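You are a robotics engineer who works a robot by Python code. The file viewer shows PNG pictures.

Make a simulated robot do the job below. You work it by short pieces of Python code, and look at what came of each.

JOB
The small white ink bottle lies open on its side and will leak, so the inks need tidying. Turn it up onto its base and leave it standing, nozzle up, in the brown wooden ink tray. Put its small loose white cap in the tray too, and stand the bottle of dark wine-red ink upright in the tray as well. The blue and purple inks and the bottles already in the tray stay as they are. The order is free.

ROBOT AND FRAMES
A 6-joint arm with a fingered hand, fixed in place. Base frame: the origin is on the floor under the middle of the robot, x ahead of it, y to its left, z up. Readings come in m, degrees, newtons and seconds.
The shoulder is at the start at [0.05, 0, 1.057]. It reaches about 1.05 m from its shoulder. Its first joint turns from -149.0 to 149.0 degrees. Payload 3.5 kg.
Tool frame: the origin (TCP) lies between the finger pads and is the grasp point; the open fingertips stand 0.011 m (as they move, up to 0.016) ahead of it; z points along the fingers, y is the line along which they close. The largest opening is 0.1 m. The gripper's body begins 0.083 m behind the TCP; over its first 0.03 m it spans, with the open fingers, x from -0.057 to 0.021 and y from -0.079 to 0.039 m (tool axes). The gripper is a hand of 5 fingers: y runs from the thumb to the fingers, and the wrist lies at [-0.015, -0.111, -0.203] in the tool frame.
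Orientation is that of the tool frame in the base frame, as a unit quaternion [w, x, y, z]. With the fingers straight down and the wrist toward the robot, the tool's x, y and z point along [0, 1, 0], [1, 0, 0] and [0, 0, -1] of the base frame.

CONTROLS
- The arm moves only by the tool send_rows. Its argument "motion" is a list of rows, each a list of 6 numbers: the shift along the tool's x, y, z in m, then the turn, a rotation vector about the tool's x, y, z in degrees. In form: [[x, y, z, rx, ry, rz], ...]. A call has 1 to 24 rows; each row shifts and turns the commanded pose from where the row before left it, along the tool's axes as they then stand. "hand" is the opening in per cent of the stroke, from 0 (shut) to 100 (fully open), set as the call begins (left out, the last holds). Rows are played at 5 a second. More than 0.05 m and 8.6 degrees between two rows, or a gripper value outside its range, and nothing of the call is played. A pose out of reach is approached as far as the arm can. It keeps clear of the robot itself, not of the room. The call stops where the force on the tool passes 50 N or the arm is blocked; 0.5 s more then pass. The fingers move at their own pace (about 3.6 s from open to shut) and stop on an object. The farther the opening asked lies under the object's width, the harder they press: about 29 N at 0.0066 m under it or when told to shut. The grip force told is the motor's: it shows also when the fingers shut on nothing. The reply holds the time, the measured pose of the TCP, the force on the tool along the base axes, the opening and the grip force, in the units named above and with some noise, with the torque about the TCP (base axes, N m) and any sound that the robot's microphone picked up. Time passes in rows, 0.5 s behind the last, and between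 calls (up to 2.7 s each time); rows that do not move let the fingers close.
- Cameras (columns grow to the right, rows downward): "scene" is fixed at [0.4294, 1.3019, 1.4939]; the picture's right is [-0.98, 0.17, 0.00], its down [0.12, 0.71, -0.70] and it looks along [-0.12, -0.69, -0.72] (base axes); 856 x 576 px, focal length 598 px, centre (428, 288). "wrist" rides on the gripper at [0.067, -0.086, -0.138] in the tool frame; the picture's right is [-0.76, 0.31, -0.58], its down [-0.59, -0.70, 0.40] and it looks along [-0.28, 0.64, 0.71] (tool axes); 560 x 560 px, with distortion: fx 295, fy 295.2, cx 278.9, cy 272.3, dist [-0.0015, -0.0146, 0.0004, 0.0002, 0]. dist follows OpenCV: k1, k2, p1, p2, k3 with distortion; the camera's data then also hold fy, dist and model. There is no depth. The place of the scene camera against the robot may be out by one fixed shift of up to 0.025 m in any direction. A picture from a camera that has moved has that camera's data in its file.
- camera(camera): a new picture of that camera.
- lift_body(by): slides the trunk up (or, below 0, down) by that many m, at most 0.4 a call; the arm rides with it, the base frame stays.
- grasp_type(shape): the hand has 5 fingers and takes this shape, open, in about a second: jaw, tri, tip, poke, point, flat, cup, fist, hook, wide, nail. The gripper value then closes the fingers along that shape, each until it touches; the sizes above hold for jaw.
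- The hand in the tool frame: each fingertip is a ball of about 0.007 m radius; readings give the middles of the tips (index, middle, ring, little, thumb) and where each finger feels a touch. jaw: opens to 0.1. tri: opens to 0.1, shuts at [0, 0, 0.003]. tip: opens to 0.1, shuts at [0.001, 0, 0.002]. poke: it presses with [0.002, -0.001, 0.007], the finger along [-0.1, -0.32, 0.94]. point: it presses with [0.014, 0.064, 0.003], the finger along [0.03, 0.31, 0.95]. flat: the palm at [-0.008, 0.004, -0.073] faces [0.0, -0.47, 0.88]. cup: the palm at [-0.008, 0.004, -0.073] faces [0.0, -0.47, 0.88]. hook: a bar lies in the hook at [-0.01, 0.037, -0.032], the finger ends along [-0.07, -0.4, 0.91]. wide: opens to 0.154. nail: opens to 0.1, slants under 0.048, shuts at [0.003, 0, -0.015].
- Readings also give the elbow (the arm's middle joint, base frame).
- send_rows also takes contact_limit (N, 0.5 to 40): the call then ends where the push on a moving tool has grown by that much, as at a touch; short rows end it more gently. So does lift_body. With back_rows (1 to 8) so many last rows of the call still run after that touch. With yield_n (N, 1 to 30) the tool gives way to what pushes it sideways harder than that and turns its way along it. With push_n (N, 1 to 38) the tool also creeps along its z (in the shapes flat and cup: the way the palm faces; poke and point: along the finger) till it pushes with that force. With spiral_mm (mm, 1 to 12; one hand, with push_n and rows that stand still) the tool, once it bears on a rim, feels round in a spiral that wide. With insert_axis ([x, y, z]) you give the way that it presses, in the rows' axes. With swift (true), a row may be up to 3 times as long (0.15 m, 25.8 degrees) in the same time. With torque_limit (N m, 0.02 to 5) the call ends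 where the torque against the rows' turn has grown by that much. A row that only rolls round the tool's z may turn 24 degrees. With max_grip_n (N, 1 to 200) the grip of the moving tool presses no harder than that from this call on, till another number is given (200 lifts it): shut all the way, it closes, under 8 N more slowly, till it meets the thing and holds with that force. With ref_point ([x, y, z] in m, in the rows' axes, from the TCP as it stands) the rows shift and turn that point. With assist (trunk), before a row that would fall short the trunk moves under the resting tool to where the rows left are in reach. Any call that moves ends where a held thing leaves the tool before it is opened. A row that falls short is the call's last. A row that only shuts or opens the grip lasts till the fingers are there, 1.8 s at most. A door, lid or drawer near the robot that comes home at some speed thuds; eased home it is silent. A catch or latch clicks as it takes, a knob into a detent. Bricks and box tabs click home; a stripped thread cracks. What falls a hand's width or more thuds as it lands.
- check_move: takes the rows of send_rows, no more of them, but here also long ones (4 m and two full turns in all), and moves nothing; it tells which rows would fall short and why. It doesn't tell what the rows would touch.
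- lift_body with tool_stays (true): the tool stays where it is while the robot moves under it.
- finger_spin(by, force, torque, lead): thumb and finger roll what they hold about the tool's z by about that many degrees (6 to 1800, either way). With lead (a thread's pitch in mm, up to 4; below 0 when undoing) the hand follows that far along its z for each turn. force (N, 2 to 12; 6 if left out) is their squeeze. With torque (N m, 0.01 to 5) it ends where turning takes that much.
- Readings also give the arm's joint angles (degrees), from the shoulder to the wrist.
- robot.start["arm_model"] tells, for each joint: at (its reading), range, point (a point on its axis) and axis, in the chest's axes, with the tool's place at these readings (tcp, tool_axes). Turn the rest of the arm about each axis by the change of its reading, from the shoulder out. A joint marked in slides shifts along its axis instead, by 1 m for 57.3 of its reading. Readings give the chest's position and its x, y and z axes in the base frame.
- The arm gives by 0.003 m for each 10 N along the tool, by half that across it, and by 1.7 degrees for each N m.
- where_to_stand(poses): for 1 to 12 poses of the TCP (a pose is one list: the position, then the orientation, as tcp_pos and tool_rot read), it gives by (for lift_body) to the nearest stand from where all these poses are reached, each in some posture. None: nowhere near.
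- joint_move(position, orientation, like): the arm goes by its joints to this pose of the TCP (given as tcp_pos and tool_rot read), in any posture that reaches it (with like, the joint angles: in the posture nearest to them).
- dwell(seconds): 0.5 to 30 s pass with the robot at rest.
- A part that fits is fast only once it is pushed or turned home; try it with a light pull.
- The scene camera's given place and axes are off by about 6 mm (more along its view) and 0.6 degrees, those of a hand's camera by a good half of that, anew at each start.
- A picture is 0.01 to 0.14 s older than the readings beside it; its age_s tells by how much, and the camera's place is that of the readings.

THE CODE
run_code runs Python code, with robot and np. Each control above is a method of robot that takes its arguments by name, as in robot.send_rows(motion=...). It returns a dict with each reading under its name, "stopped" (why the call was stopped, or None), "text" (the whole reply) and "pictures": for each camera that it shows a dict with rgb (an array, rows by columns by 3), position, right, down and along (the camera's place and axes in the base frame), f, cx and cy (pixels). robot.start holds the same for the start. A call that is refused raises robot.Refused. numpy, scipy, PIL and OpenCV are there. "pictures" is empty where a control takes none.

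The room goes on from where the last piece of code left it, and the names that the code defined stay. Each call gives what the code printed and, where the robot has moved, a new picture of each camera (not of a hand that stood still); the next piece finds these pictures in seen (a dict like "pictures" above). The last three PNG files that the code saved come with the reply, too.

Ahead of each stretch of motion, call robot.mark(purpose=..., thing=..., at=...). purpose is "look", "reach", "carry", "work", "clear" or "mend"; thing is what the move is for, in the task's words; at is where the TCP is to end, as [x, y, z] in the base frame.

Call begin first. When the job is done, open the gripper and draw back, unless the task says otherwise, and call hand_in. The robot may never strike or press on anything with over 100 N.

Request:
begin()

```text
The code runs in /workdir/runs/start0.
time_s: 0.0
tcp_pos: [0.5158, 0.3034, 1.0178]
tool_rot: [0.001, 0.707, 0.707, 0.0]
force: [-0.1, 0.4, 0.0]
ft_torque: [0.0, 0.02, 0.02]
width: 0.0998
grasp_force: 0.0
shape: jaw
fingertips: [[0.006, 0.0553, -0.0007], [-0.0109, 0.0568, 0.0048], [-0.028, 0.0562, 0.0002], [-0.0425, 0.0526, -0.0211], [-0.0004, -0.057, 0.003]]
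joint angles: [-38.9, 109.8, 0.0, 0.3, -22.5, -80.2, 36.8]
elbow: [0.3314, 0.2283, 1.19]
trunk travel left (down, up): [-0.552, 0.158]
chest position: [-0.0005, 0.0007, 1.0568]
chest axes: [[1.0, -0.0002, 0.001], [0.0002, 1.0, -0.0013], [-0.001, 0.0013, 1.0]]
at 0 s; pictures: scene, wrist
```

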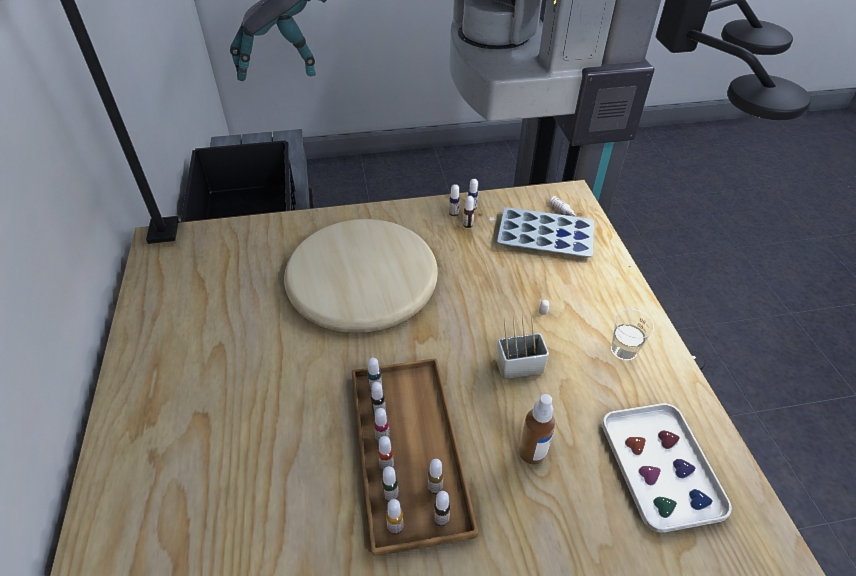

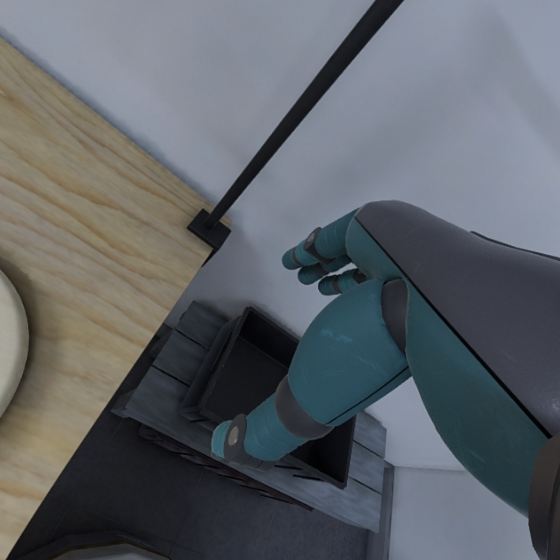

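```python
import numpy as np, json
from PIL import Image
s=robot.start
for k,v in s.items():
    if k not in('pictures',): print(k, v)
for c,p in s['pictures'].items():
    print(c,{k:v for k,v in p.items() if k!='rgb'})
def crop(p,box,sc,name):
    im=Image.fromarray(np.asarray(p['rgb']).astype('uint8')).crop(box)
    im=im.resize((im.width*sc,im.height*sc),Image.BICUBIC); im.save(name)
P=s['pictures']['scene']
crop(P,(430,165,610,275),6,'a.png')
crop(P,(490,275,670,395),6,'b.png')
crop(P,(330,340,510,570),4,'c.png')
```

```text
stopped None
text time_s: 0.0
tcp_pos: [0.5158, 0.3034, 1.0178]
tool_rot: [0.001, 0.707, 0.707, 0.0]
force: [-0.1, 0.4, 0.0]
ft_torque: [0.0, 0.02, 0.02]
width: 0.0998
grasp_force: 0.0
shape: jaw
fingertips: [[0.006, 0.0553, -0.0007], [-0.0109, 0.0568, 0.0048], [-0.028, 0.0562, 0.0002], [-0.0425, 0.0526, -0.0211], [-0.0004, -0.057, 0.003]]
joint angles: [-38.9, 109.8, 0.0, 0.3, -22.5, -80.2, 36.8]
elbow: [0.3314, 0.2283, 1.19]
trunk travel left (down, up): [-0.552, 0.158]
chest position: [-0.0005, 0.0007, 1.0568]
chest axes: [[1.0, -0.0002, 0.001], [0.0002, 1.0, -0.0013], [-0.001, 0.0013, 1.0]]
time_s 0.0
tcp_pos [0.5158, 0.3034, 1.0178]
tool_rot [0.001, 0.707, 0.707, 0.0]
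force [-0.1, 0.4, 0.0]
ft_torque [0.0, 0.02, 0.02]
width 0.0998
grasp_force 0.0
shape jaw
fingertips [[0.006, 0.0553, -0.0007], [-0.0109, 0.0568, 0.0048], [-0.028, 0.0562, 0.0002], [-0.0425, 0.0526, -0.0211], [-0.0004, -0.057, 0.003]]
joint angles [-38.9, 109.8, 0.0, 0.3, -22.5, -80.2, 36.8]
elbow [0.3314, 0.2283, 1.19]
trunk travel left (down, up) [-0.552, 0.158]
chest position [-0.0005, 0.0007, 1.0568]
chest axes [[1.0, -0.0002, 0.001], [0.0002, 1.0, -0.0013], [-0.001, 0.0013, 1.0]]
arm_model {'at': [-38.91, 109.85, 0.0, 0.29, -22.53, -80.24, 36.85], 'range': [[-147.0, 147.0], [38.0, 138.0], [0.0, 0.0], [0.0, 19.0], [-164.0, 164.0], [-115.0, 115.0], [-172.0, 172.0]], 'point': [[0.051, -0.0012, -0.1297], [0.0511, -0.0014, 0.0003], [0.3147, 0.2111, 0.1225], [0.3331, 0.2259, 0.131], [0.3331, 0.2259, 0.131], [0.4063, 0.285, 0.165], [0.4454, 0.2851, 0.113]], 'axis': [[-0.001, 0.0013, -1.0], [0.6281, -0.7781, -0.0017], [0.0, 0.0, 0.0], [0.7323, 0.5903, 0.3396], [0.7323, 0.5903, 0.3396], [0.4793, -0.8009, 0.3589], [0.6009, 0.0015, -0.7993]], 'slides': [False, False, False, True, False, False, False], 'tcp': [0.5173, 0.3003, -0.0381], 'tool_axes': [[0.0, 1.0, 0.0019], [1.0, 0.0, -0.0011], [-0.0011, 0.0019, -1.0]]}
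scene {'position': array([0.4294, 1.3019, 1.4939]), 'right': array([-0.9847,  0.1742,  0.    ]), 'down': array([ 0.1248,  0.7056, -0.6976]), 'along': array([-0.1215, -0.6869, -0.7165]), 'f': 598.5, 'cx': 428.0, 'cy': 288.0, 'age_s': 0.113}
wrist {'position': array([0.428 , 0.3705, 1.1554]), 'right': array([ 0.3061, -0.7558,  0.579 ]), 'down': array([-0.7022, -0.5899, -0.3988]), 'along': array([ 0.6429, -0.2844, -0.7112]), 'f': 295.0, 'cx': 278.9, 'cy': 272.3, 'fy': 295.2, 'dist': array([-0.0015, -0.0146,  0.0004,  0.0002,  0.    ]), 'model': 'radial', 'age_s': 0.038}
at 0 s; pictures: a.png, b.png, c.png
```

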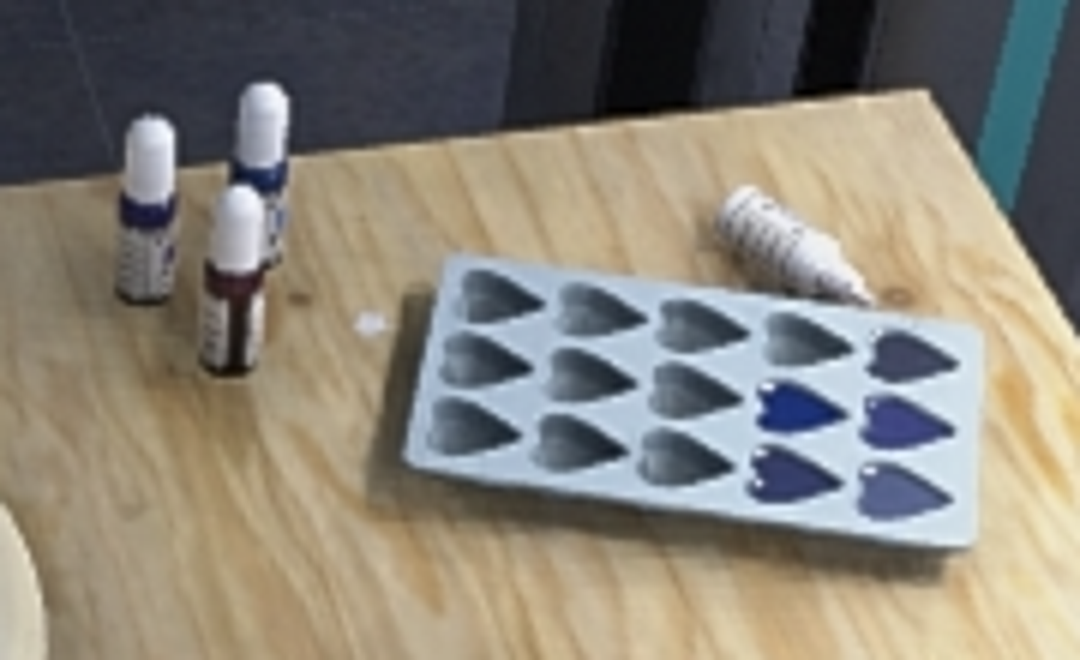

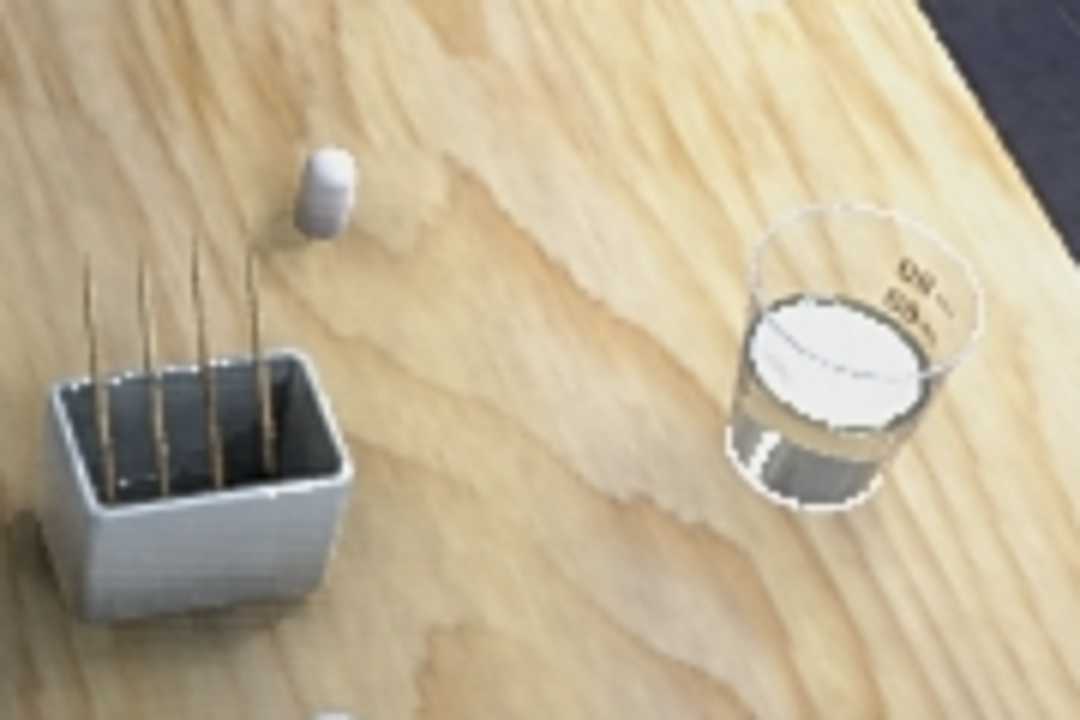

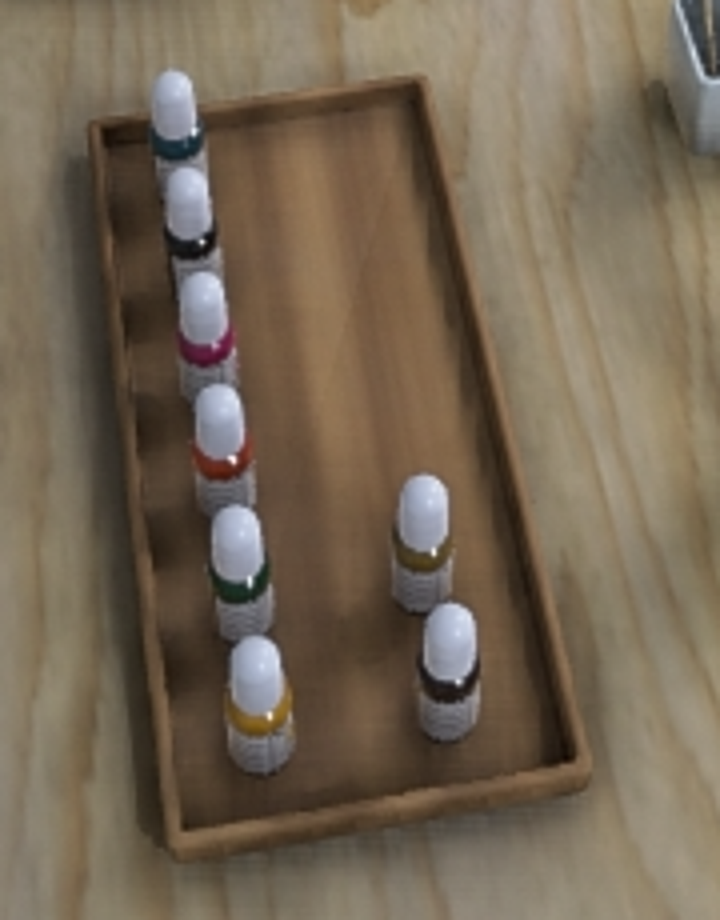

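```python
import cv2
from scipy.spatial.transform import Rotation as R
def getpic(c,n=6):
    ps=[robot.camera(camera=c)['pictures'][c] for _ in range(n)]
    p=dict(ps[-1]); p['rgb']=np.mean([np.asarray(q['rgb'],float) for q in ps],0).round().astype('uint8')
    for k in('position','right','down','along'): p[k]=np.mean([q[k] for q in ps],0)
    return p
def ray(p,u,v):
    if 'dist' in p:
        K=np.array([[p['f'],0,p['cx']],[0,p['fy'],p['cy']],[0,0,1]])
        x,y=cv2.undistortPoints(np.array([[[u,v]]],float),K,np.array(p['dist'],float))[0,0]
    else: x,y=(u-p['cx'])/p['f'],(v-p['cy'])/p['f']
    d=x*np.array(p['right'])+y*np.array(p['down'])+np.array(p['along'])
    return np.array(p['position']),d/np.linalg.norm(d)
def onz(p,u,v,z):
    o,d=ray(p,u,v); return o+d*(z-o[2])/d[2]
def proj(p,X):
    X=np.atleast_2d(X)-p['position']
    c=np.stack([X@p['right'],X@p['down'],X@p['along']],1)
    x,y=c[:,0]/c[:,2],c[:,1]/c[:,2]
    if 'dist' in p:
        k1,k2,p1,p2,k3=p['dist'];r=x*x+y*y;g=1+k1*r+k2*r*r+k3*r**3
        x,y=x*g+2*p1*x*y+p2*(r+2*x*x),y*g+p1*(r+2*y*y)+2*p2*x*y
    return np.stack([p['cx']+p['f']*x,p['cy']+p.get('fy',p['f'])*y],1)
def tri(obs):
    A=np.zeros((3,3));b=np.zeros(3);rs=[ray(*o) for o in obs]
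    for o,d in rs:
        M=np.eye(3)-np.outer(d,d);A+=M;b+=M@o
    X=np.linalg.solve(A,b)
    return X,[np.linalg.norm(np.cross(X-o,d)) for o,d in rs]
np.set_printoptions(precision=4,suppress=True)
S0=getpic('scene',8);W0=getpic('wrist',6)
print(robot.camera(camera='scene')['text'])
crop(S0,(120,195,200,255),12,'a.png')
crop(W0,(175,190,255,270),12,'b.png')
crop(S0,(540,188,590,228),20,'c.png')
```

```text
taken
at 0 s; pictures: a.png, b.png, c.png
```

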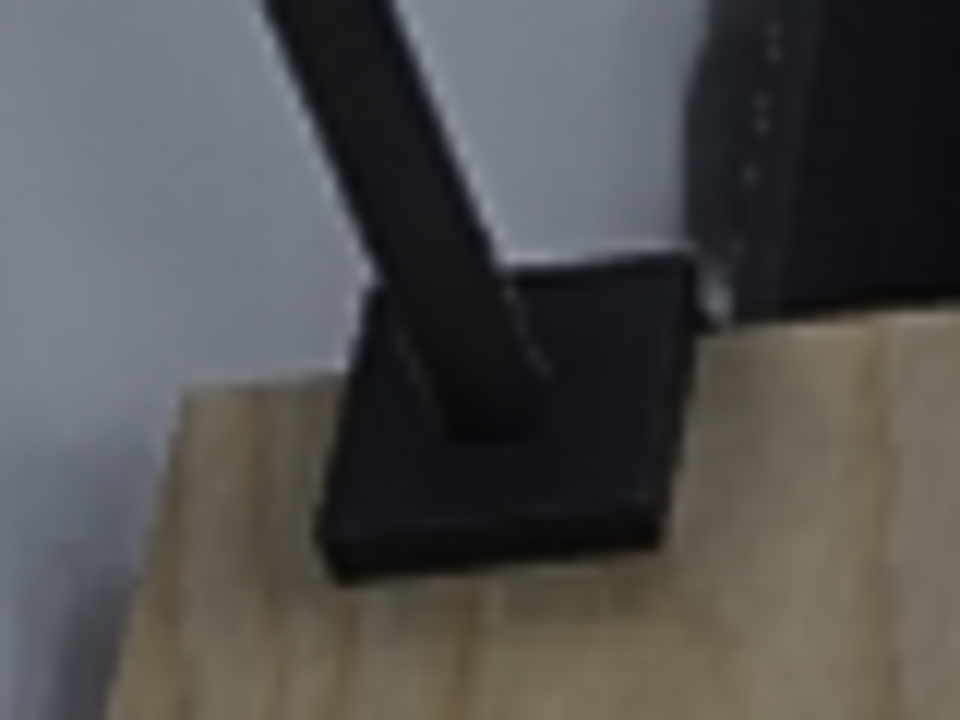

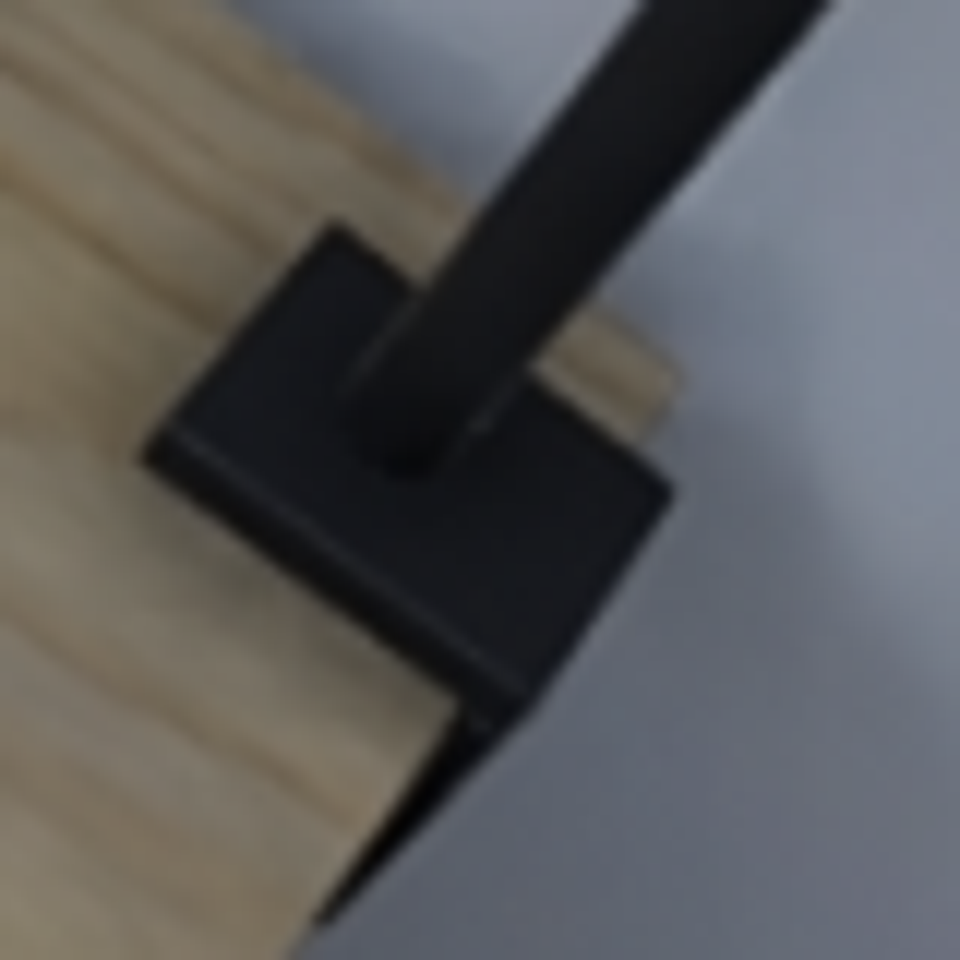

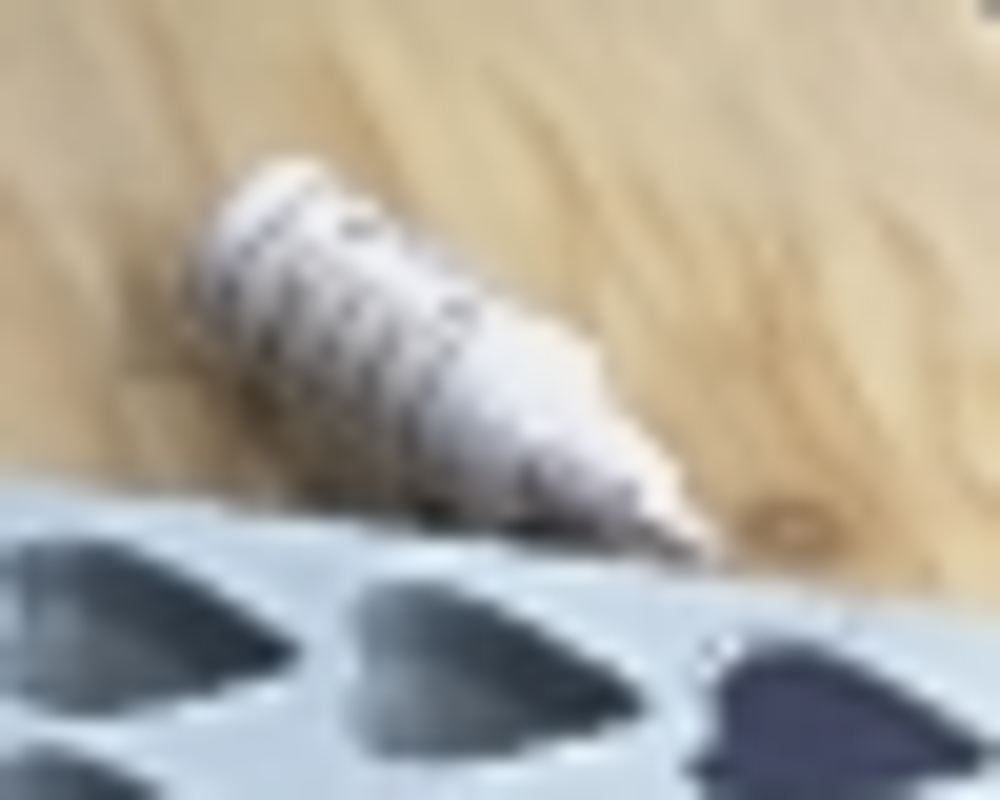

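```python
def px(box,sc,u,v): return (box[0]+u/sc-0.5, box[1]+v/sc-0.5)
A=lambda u,v:px((120,195),12,u,v);B=lambda u,v:px((175,190),12,u,v)
pairs0=[(A(186,387),B(684,380)),(A(662,548),B(140,458)),(A(692,255),B(530,705)),(A(318,530),B(335,218)),(A(368,285),B(677,490)),(A(700,333),B(462,708))]
for a,b in pairs0: print(tri([(S0,*a),(W0,*b)]))
def q2R(q): return R.from_quat([q[1],q[2],q[3],q[0]]).as_matrix()
def R2q(M):
    x,y,z,w=R.from_matrix(M).as_quat(); return [w,x,y,z]
tips=np.array(s['tcp_pos'])+np.array(s['fingertips'])@q2R(s['tool_rot']).T
print(proj(S0,tips),proj(W0,tips))
def overlay(p,box,sc,name,pts=(),segs=()):
    im=Image.fromarray(np.asarray(p['rgb']).astype('uint8')).crop(box)
    im=np.array(im.resize((im.width*sc,im.height*sc),Image.BICUBIC))
    f=lambda X:tuple(int(round(t)) for t in (proj(p,X)[0]+0.5-np.array(box[:2]))*sc)
    for X in pts: cv2.circle(im,f(X),3,(255,0,0),-1)
    for a,b in segs: cv2.line(im,f(a),f(b),(0,255,0),1)
    Image.fromarray(im).save(name)
overlay(S0,(220,10,330,90),10,'a.png',tips)
overlay(W0,(190,220,400,480),4,'b.png',tips)
for z in (0.74,0.76):
  print(z)
  for n,(u,v),h in [('corner',(584.5,179.5),0),('wb base',(552,199.5),.01),('wb tip',(575.5,215.3),.01),('red',(468,225),0),('purple',(453.5,213),0),('cap',(543.3,311.5),0),
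    ('tray1',(352.5,370),.02),('tray2',(436,359),.02),('tray3',(477,531),.02),('tray4',(373,551),.02),('mould1',(504.5,207),.02),('mould2',(594,219),.02),('mould3',(592,256),.02),('mould4',(497,242),.02),('cup',(624,351),0),('holder',(523,367),0),('spray',(533,452),0)]:
    print(n,onz(S0,u,v,z+h))
```

```text
(array([0.825 , 0.3361, 0.7527]), [np.float64(0.00379894105707007), np.float64(0.0037989410570699704)])
(array([0.7457, 0.3905, 0.7546]), [np.float64(0.00286788126115068), np.float64(0.0028678812611504824)])
(array([0.7451, 0.3294, 0.7638]), [np.float64(0.0030596088231039306), np.float64(0.0030596088231039896)])
(array([0.7935, 0.3906, 0.7653]), [np.float64(0.0030005637771847427), np.float64(0.003000563777184666)])
(array([0.7949, 0.3289, 0.7639]), [np.float64(0.003396557232055666), np.float64(0.0033965572320557185)])
(array([0.7461, 0.3358, 0.7531]), [np.float64(0.0032207140331110807), np.float64(0.0032207140331109935)])
[[241.9638  78.974 ]
 [242.1645  77.4718]
 [242.3156  70.276 ]
 [242.0445  54.3138]
 [309.5939  73.9666]] [[294.2523 258.1987]
 [307.299  273.9715]
 [328.0446 285.7243]
 [363.2886 290.345 ]
 [234.423  429.8208]]
0.74
corner [-0.0837  0.319   0.74  ]
wb base [0.0122 0.386  0.75  ]
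wb tip [-0.0173  0.4427  0.75  ]
red [0.1944 0.4232 0.74  ]
purple [0.2148 0.3816 0.74  ]
cap [0.119  0.6678 0.74  ]
tray1 [0.4473 0.7486 0.76  ]
tray2 [0.3193 0.7502 0.76  ]
tray3 [0.3182 1.0184 0.76  ]
tray4 [0.4465 1.0201 0.76  ]
mould1 [0.1176 0.4051 0.76  ]
mould2 [-0.0425  0.4712  0.76  ]
mould3 [-0.0007  0.5705  0.76  ]
mould4 [0.1586 0.5036 0.76  ]
cup [0.0182 0.7717 0.74  ]
holder [0.1857 0.7741 0.74  ]
spray [0.2134 0.9173 0.74  ]
0.76
corner [-0.0701  0.3451  0.76  ]
wb base [0.0234 0.4106 0.77  ]
wb tip [-0.0053  0.4658  0.77  ]
red [0.2006 0.4465 0.76  ]
purple [0.2205 0.4061 0.76  ]
cap [0.1272 0.6847 0.76  ]
tray1 [0.4468 0.7637 0.78  ]
tray2 [0.3223 0.7652 0.78  ]
tray3 [0.3213 1.0262 0.78  ]
tray4 [0.446  1.0278 0.78  ]
mould1 [0.1261 0.4296 0.78  ]
mould2 [-0.0296  0.4939  0.78  ]
mould3 [0.0111 0.5904 0.78  ]
mould4 [0.166  0.5254 0.78  ]
cup [0.0291 0.7857 0.76  ]
holder [0.1922 0.7881 0.76  ]
spray [0.2191 0.9275 0.76  ]
at 0 s; pictures: a.png, b.png
```

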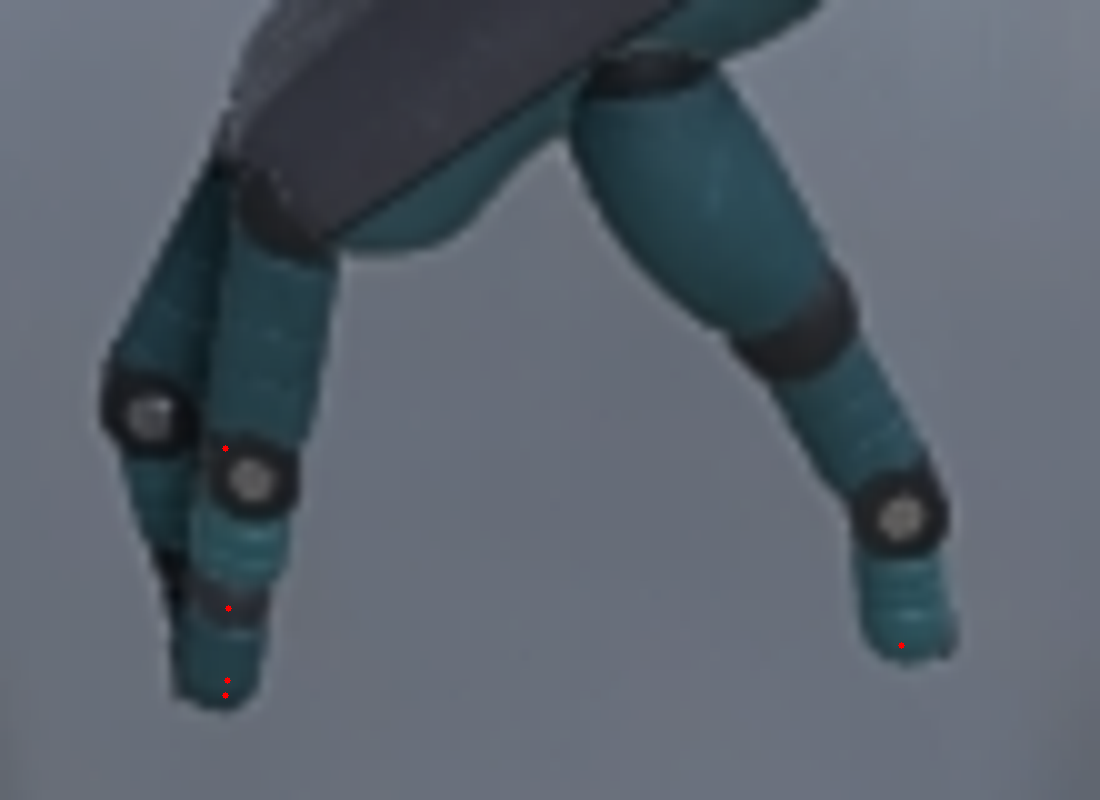

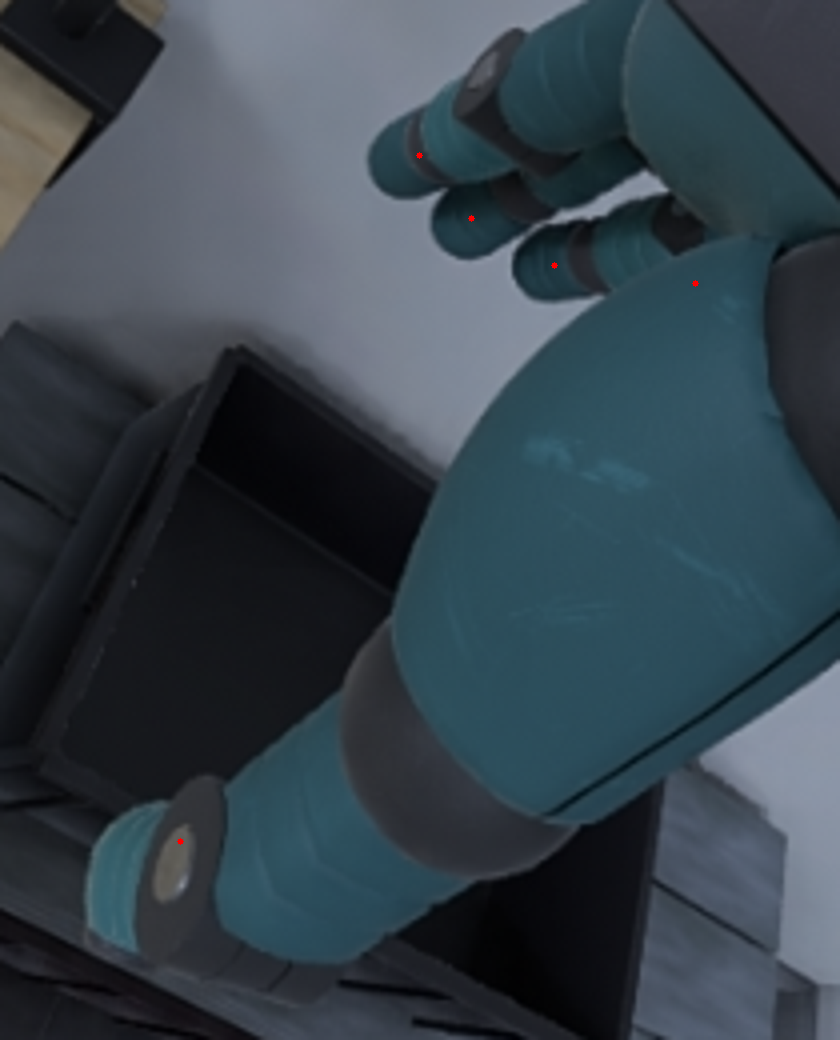

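```python
robot.mark(purpose='reach',thing='bottle of dark wine-red ink',at=[0.198,0.437,0.805])
r=robot.grasp_type(shape='tip');print(r['text'])
S1=getpic('scene',6);W1=getpic('wrist',4)
crop(S1,(210,0,340,100),8,'a.png')
crop(S0,(440,170,490,235),16,'b.png')
```

```text
time_s: 0.9
tcp_pos: [0.5154, 0.3034, 1.0178]
tool_rot: [0.002, 0.707, 0.707, 0.0]
force: [-0.2, 0.2, -0.2]
ft_torque: [-0.02, 0.01, 0.02]
width: 0.0997
grasp_force: 0.1
shape: tip
fingertips: [[0.0016, 0.0546, -0.0005], [-0.0094, -0.0105, -0.0287], [-0.0239, -0.0169, -0.0339], [-0.0357, -0.0134, -0.0412], [-0.0004, -0.057, 0.003]]
joint angles: [-39.0, 109.8, 0.0, 0.3, -22.6, -80.2, 36.9]
elbow: [0.3318, 0.2292, 1.1846]
trunk travel left (down, up): [-0.552, 0.158]
chest position: [-0.0005, 0.0007, 1.0568]
chest axes: [[1.0, 0.0, 0.001], [0.0, 1.0, -0.0013], [-0.001, 0.0013, 1.0]]
at 1 s; pictures: scene, wrist, a.png, b.png
```

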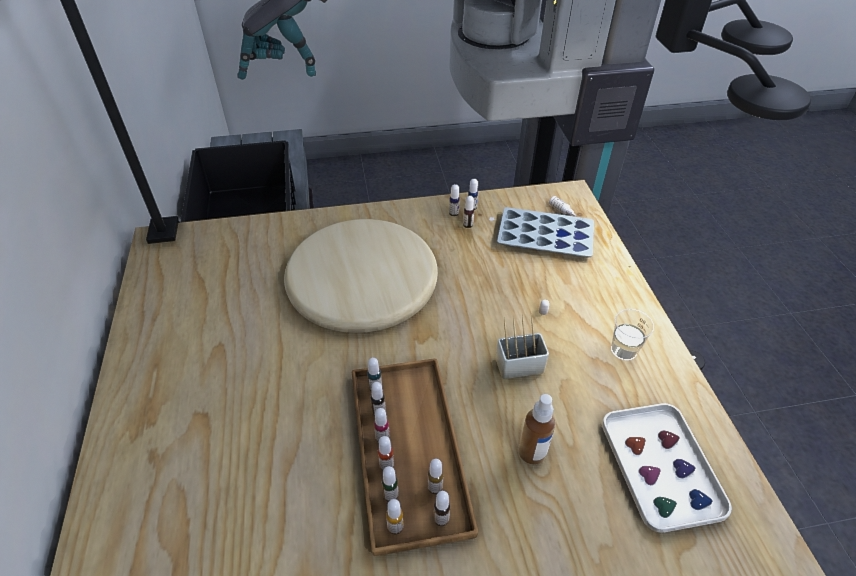

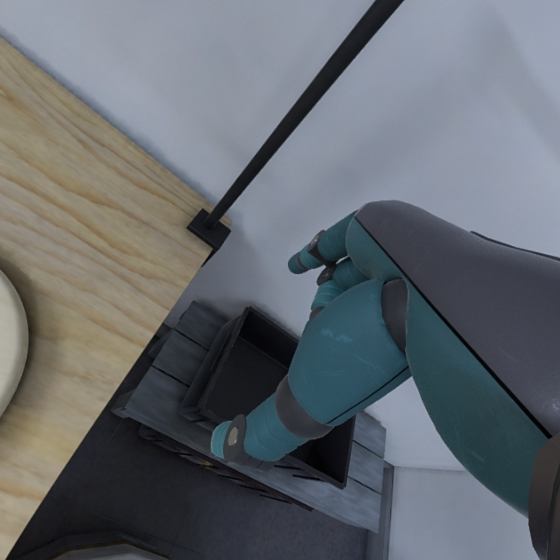

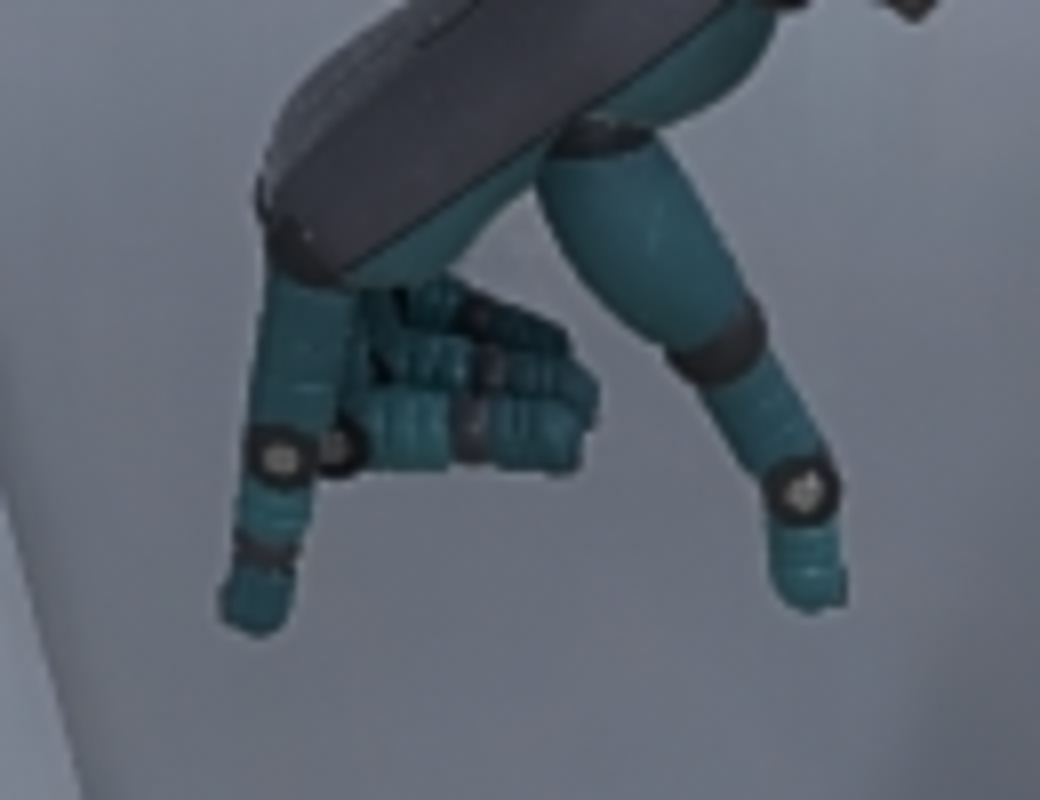

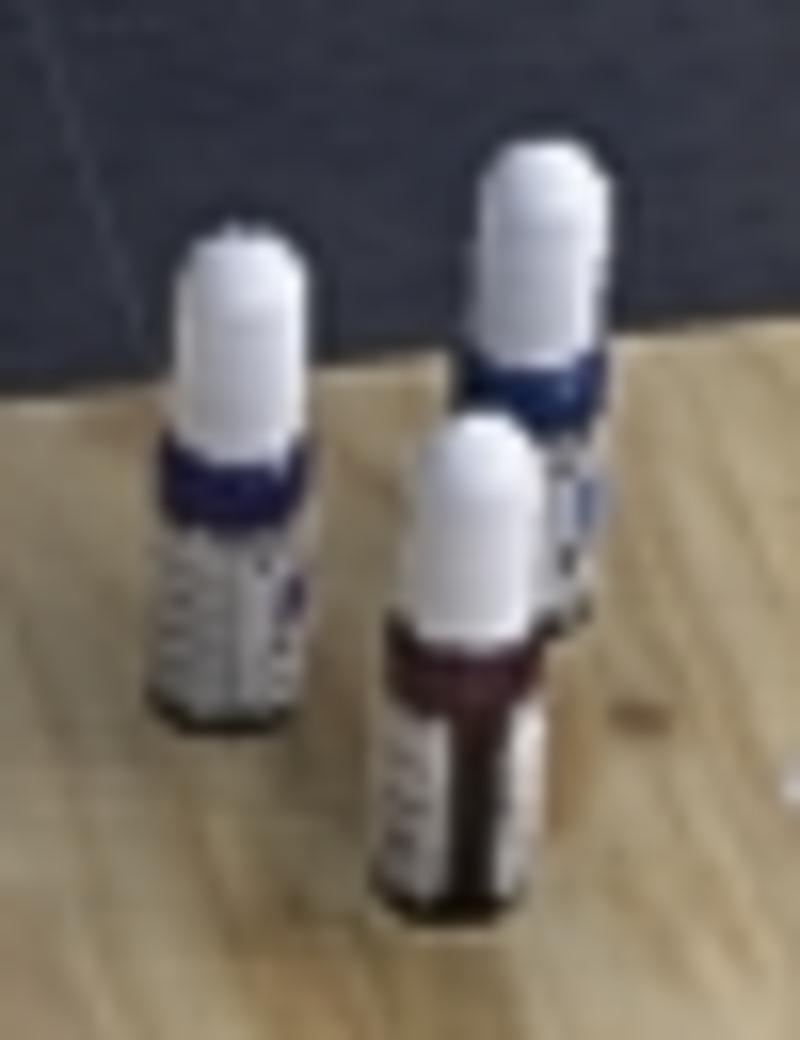

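```python
crop(S0,(590,0,856,200),4,'a.png')
im=np.array(Image.open('a.png')).astype(float); Image.fromarray((255*(im/255)**0.55).astype('uint8')).save('a.png')
crop(S0,(430,0,680,200),4,'b.png')
for z in (0,0.5,0.75,0.9,1.0,1.1): print(z,onz(S0,768,97,z),onz(S0,757,37,z),onz(S0,680,50,z),onz(S0,615,100,z))
AM=s['arm_model']
def FK(q):
    M=np.array(AM['tool_axes']).T; p=np.array(AM['tcp'])
    for i in range(6,-1,-1):
        d=q[i]-AM['at'][i]; ax=np.array(AM['axis'][i]); pt=np.array(AM['point'][i])
        if not ax.any(): continue
        ax=ax/np.linalg.norm(ax)
        if AM['slides'][i]: p=p+ax*d/57.3
        else:
            Q=R.from_rotvec(ax*np.radians(d)).as_matrix(); p=pt+Q@(p-pt); M=Q@M
    return p,M
from scipy.optimize import least_squares
def IK(p,M,cz,q0):
    def f(x):
        pp,MM=FK(np.insert(x,2,0)); return np.r_[(pp+[0,0,cz]-p)*100,R.from_matrix(MM@M.T).as_rotvec()*20]
    o=least_squares(f,np.delete(q0,2)); return np.insert(o.x,2,0)
def ori(psi,lean):
    # psi: yaw of tool y; lean>0: hand leans to its index (+x) side
    y=np.array([np.cos(np.radians(psi)),np.sin(np.radians(psi)),0]); z=np.array([0,0,-1.]); x=np.cross(y,z)
    return np.stack([x,y,z],1)@R.from_euler('y',-lean,degrees=True).as_matrix()
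print(ori(27,50))
q0=np.array(r['joint angles'])
poses={'wb':([0.005,0.41,0.762],ori(27,45)),'wb50':([0.005,0.41,0.762],ori(27,50)),'wbup':([0.005,0.41,0.86],ori(27,45)),'wbpl':([0.36,0.885,0.78],ori(0,-45)),'red':([0.198,0.437,0.805],ori(0,15)),'red0':([0.198,0.437,0.805],ori(0,0)),'redpl':([0.36,0.835,0.81],ori(45,0)),'redpl2':([0.36,0.79,0.81],ori(30,10)),'cap':([0.123,0.677,0.765],ori(0,-15)),'cappl':([0.36,0.835,0.77],ori(0,-15))}
for n,(p,M) in poses.items():
    print(n,[IK(np.array(p),M,cz,q0).round(1) for cz in (1.057,1.2)], robot.where_to_stand(poses=[list(p)+R2q(M)])['text'])
```

```text
0 [-1.7507 -1.1577  0.    ] [-2.0906 -1.824   0.    ] [-1.5634 -1.7402  0.    ] [-0.9774 -1.2635  0.    ]
0.5 [-1.021  -0.3345  0.5   ] [-1.2472 -0.7778  0.5   ] [-0.8964 -0.722   0.5   ] [-0.5065 -0.4049  0.5   ]
0.75 [-0.6562  0.0771  0.75  ] [-0.8255 -0.2546  0.75  ] [-0.5629 -0.2129  0.75  ] [-0.2711  0.0244  0.75  ]
0.9 [-0.4373  0.3241  0.9   ] [-0.5724  0.0592  0.9   ] [-0.3628  0.0925  0.9   ] [-0.1299  0.282   0.9   ]
1.0 [-0.2914  0.4887  1.    ] [-0.4038  0.2685  1.    ] [-0.2295  0.2961  1.    ] [-0.0357  0.4537  1.    ]
1.1 [-0.1454  0.6534  1.1   ] [-0.2351  0.4777  1.1   ] [-0.0961  0.4998  1.1   ] [0.0585 0.6255 1.1   ]
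[[-0.2918  0.891   0.3478]
 [ 0.5727  0.454  -0.6826]
 [-0.766   0.     -0.6428]]
wb [array([-113.2,   74.8,    0. ,    3.5,  -43.1, -111. ,   68. ]), array([-113.2,   61.3,    0. ,    6.5,  -40.5, -100.9,   77.3])] by: None
wb50 [array([-113.3,   73.9,    0. ,    4.4,  -44.5, -114.1,   65.1]), array([-113.3,   60.9,    0. ,    7.5,  -41.4, -104.5,   74.4])] by: None
wbup [array([-113.2,   85.2,    0. ,    2.5,  -46.5, -118.4,   59.9]), array([-113.2,   70.3,    0. ,    4.2,  -42. , -107.7,   71.2])] by: None
wbpl [array([-74.9,  79.2,   0. ,  16.7, -45.8, -37.3, 117.4]), array([-74.9,  69.2,   0. ,  19. , -57.3, -31.1, 131.3])] by: -0.1
red [array([-85.7,  83.7,   0. ,   0. , -38.2, -94.4,  81.3]), array([-85.7,  67.7,   0. ,   2.1, -38.5, -81.8,  91.2])] by: 0.1
red0 [array([-85.2,  83.3,   0. ,  -3. , -37.4, -81.8,  90.2]), array([-85.2,  65.6,   0. ,  -0.8, -40.4, -68. , 101.6])] by: -0.3
redpl [array([-72.1,  86.7,   0. ,  17.5, -19.8, -54.6,  34. ]), array([-72.1,  76.5,   0. ,  18.7, -22.9, -45.1,  38.8])] by: None
redpl2 [array([-75. ,  86.7,   0. ,  17.3, -34.4, -68.1,  49.4]), array([-75. ,  76.4,   0. ,  18.5, -37.3, -59.8,  56.1])] by: None
cap [array([-93.7,  80.7,   0. ,   8.1, -39.9, -73.2, 108.1]), array([-93.7,  68.3,   0. ,  10.3, -43.2, -63.9, 116.9])] by: 0.0
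cappl [array([-75.6,  83.1,   0. ,  18.3, -36.3, -64. ,  91.4]), array([-75.6,  73.3,   0. ,  20. , -39.9, -56.2,  98.4])] by: None
at 1 s; pictures: scene, wrist, a.png, b.png
```

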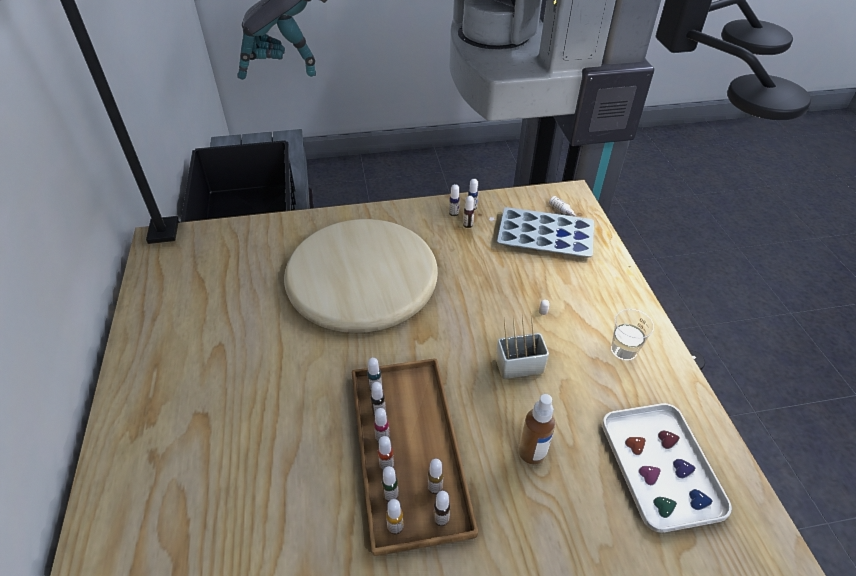

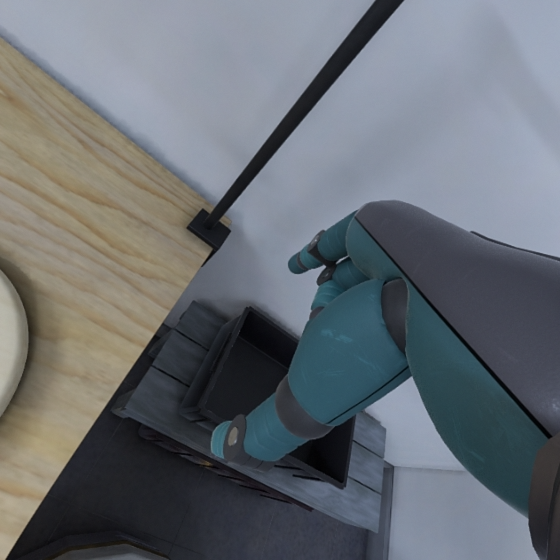

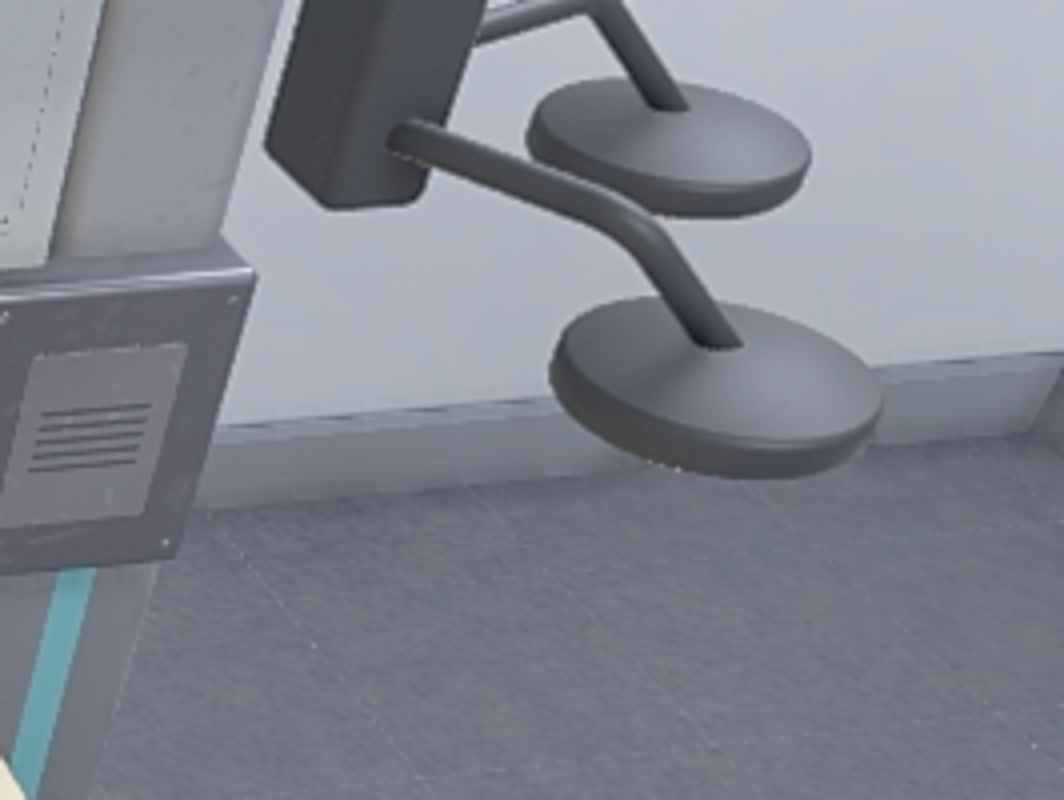

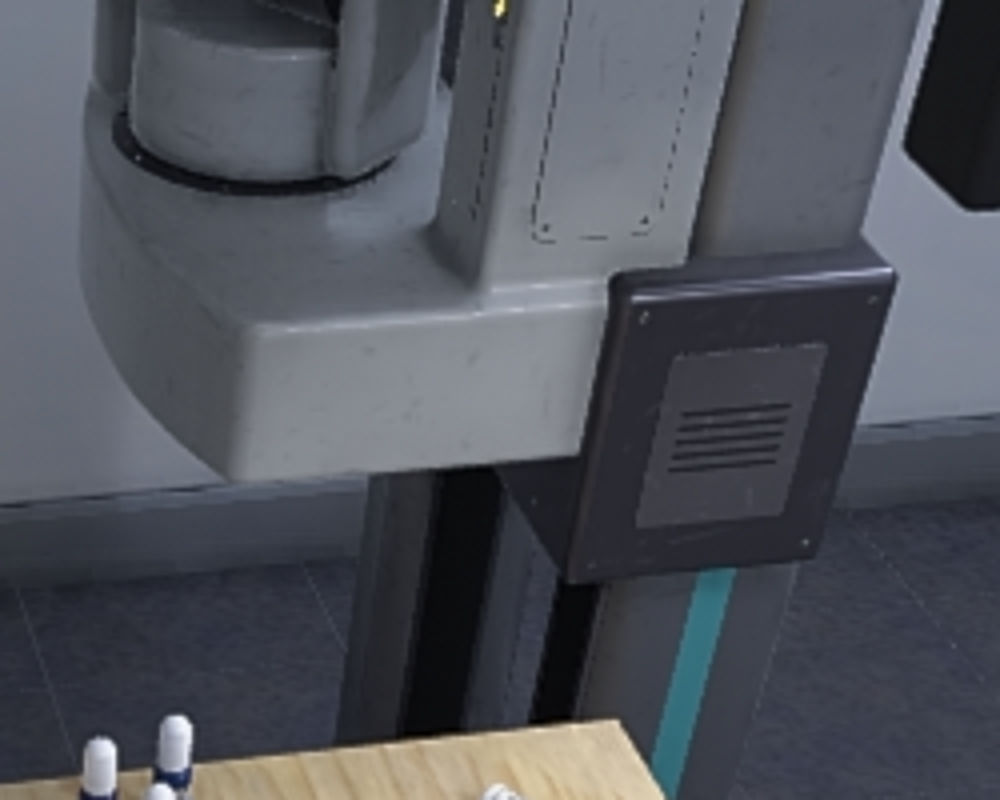

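```python
from scipy.spatial.transform import Slerp
cur={'p':np.array([0.5156,0.3034,1.0178]),'M':ori(0,0)}
def rows_from(poses,p=None,M=None):
    p=cur['p'] if p is None else p; M=cur['M'] if M is None else M
    out=[]
    for pp,MM in poses:
        pp=np.array(pp,float)
        out.append([float(v) for v in np.r_[M.T@(pp-p),R.from_matrix(M.T@MM).as_rotvec(degrees=True)]]); p,M=pp,MM
    return out
for th in (30,35,40,45,50):
    path=[([0.25,0.42,0.9],ori(5,25)),([0.10,0.42,0.84],ori(20,30)),([0.005,0.41,0.80],ori(27,th)),([0.005,0.41,0.762],ori(27,th))]
    print(th,robot.check_move(motion=rows_from(path))['text'])
for n in ('wbpl','red','redpl','redpl2','cap','cappl'):
    print(n,robot.check_move(motion=rows_from([poses[n]]))['text'])
```

```text
30 would fall short: row 1, 2, 3, 4 (row 1: joint 3 at its end (1 is at the shoulder); short by 0.303 m and 25.0 degrees; no clear posture reaches the last pose from here; with assist the robot looks for a place from which the rows are in reach)
fingertips at the last pose, as now bent (base frame): [[0.054, 0.434, 0.762], [-0.007, 0.41, 0.793], [-0.007, 0.398, 0.805], [-0.001, 0.394, 0.816], [-0.045, 0.381, 0.76]]
35 would fall short: row 1, 2, 3, 4 (row 1: joint 3 at its end (1 is at the shoulder); short by 0.303 m and 25.0 degrees; no clear posture reaches the last pose from here; with assist the robot looks for a place from which the rows are in reach)
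fingertips at the last pose, as now bent (base frame): [[0.054, 0.434, 0.762], [-0.008, 0.412, 0.792], [-0.009, 0.402, 0.805], [-0.004, 0.398, 0.817], [-0.045, 0.381, 0.761]]
40 would fall short: row 1, 2, 3, 4 (row 1: joint 3 at its end (1 is at the shoulder); short by 0.303 m and 25.0 degrees; no clear posture reaches the last pose from here; with assist the robot looks for a place from which the rows are in reach)
fingertips at the last pose, as now bent (base frame): [[0.054, 0.434, 0.762], [-0.009, 0.414, 0.791], [-0.01, 0.405, 0.805], [-0.006, 0.402, 0.817], [-0.045, 0.381, 0.761]]
45 would fall short: row 1, 2, 3, 4 (row 1: joint 3 at its end (1 is at the shoulder); short by 0.303 m and 25.0 degrees; no clear posture reaches the last pose from here; with assist the robot looks for a place from which the rows are in reach)
fingertips at the last pose, as now bent (base frame): [[0.054, 0.434, 0.762], [-0.011, 0.416, 0.79], [-0.012, 0.408, 0.805], [-0.008, 0.407, 0.817], [-0.045, 0.38, 0.761]]
50 would fall short: row 1, 2, 3, 4 (row 1: joint 3 at its end (1 is at the shoulder); short by 0.303 m and 25.0 degrees; no clear posture reaches the last pose from here; with assist the robot looks for a place from which the rows are in reach)
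fingertips at the last pose, as now bent (base frame): [[0.054, 0.434, 0.762], [-0.012, 0.418, 0.789], [-0.014, 0.412, 0.804], [-0.01, 0.411, 0.816], [-0.045, 0.38, 0.761]]
wbpl every row is in reach
fingertips at the last pose, as now bent (base frame): [[0.416, 0.884, 0.782], [0.35, 0.857, 0.795], [0.345, 0.842, 0.789], [0.348, 0.83, 0.785], [0.303, 0.886, 0.779]]
red would fall short: row 1 (row 1: joint 3 at its end (1 is at the shoulder); short by 0.399 m and 14.0 degrees; the last pose is in reach with the trunk moved by 0.05 m; with assist the robot looks for a place from which the rows are in reach)
fingertips at the last pose, as now bent (base frame): [[0.254, 0.437, 0.806], [0.188, 0.434, 0.836], [0.183, 0.422, 0.846], [0.186, 0.412, 0.855], [0.141, 0.435, 0.803]]
redpl every row is in reach
fingertips at the last pose, as now bent (base frame): [[0.399, 0.873, 0.811], [0.359, 0.82, 0.84], [0.366, 0.805, 0.846], [0.376, 0.8, 0.852], [0.32, 0.793, 0.808]]
redpl2 every row is in reach
fingertips at the last pose, as now bent (base frame): [[0.408, 0.817, 0.811], [0.353, 0.78, 0.841], [0.356, 0.765, 0.85], [0.363, 0.758, 0.858], [0.311, 0.759, 0.808]]
cap would fall short: row 1 (row 1: joint 3 at its end (1 is at the shoulder); short by 0.586 m and 15.0 degrees; another posture of the arm reaches the last pose; with assist the robot looks for a place from which the rows are in reach)
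fingertips at the last pose, as now bent (base frame): [[0.179, 0.677, 0.766], [0.113, 0.659, 0.792], [0.108, 0.643, 0.794], [0.111, 0.631, 0.797], [0.066, 0.676, 0.763]]
cappl every row is in reach
fingertips at the last pose, as now bent (base frame): [[0.416, 0.835, 0.771], [0.35, 0.817, 0.797], [0.345, 0.801, 0.799], [0.348, 0.789, 0.802], [0.303, 0.834, 0.768]]
at 1 s; pictures: scene, wrist
```

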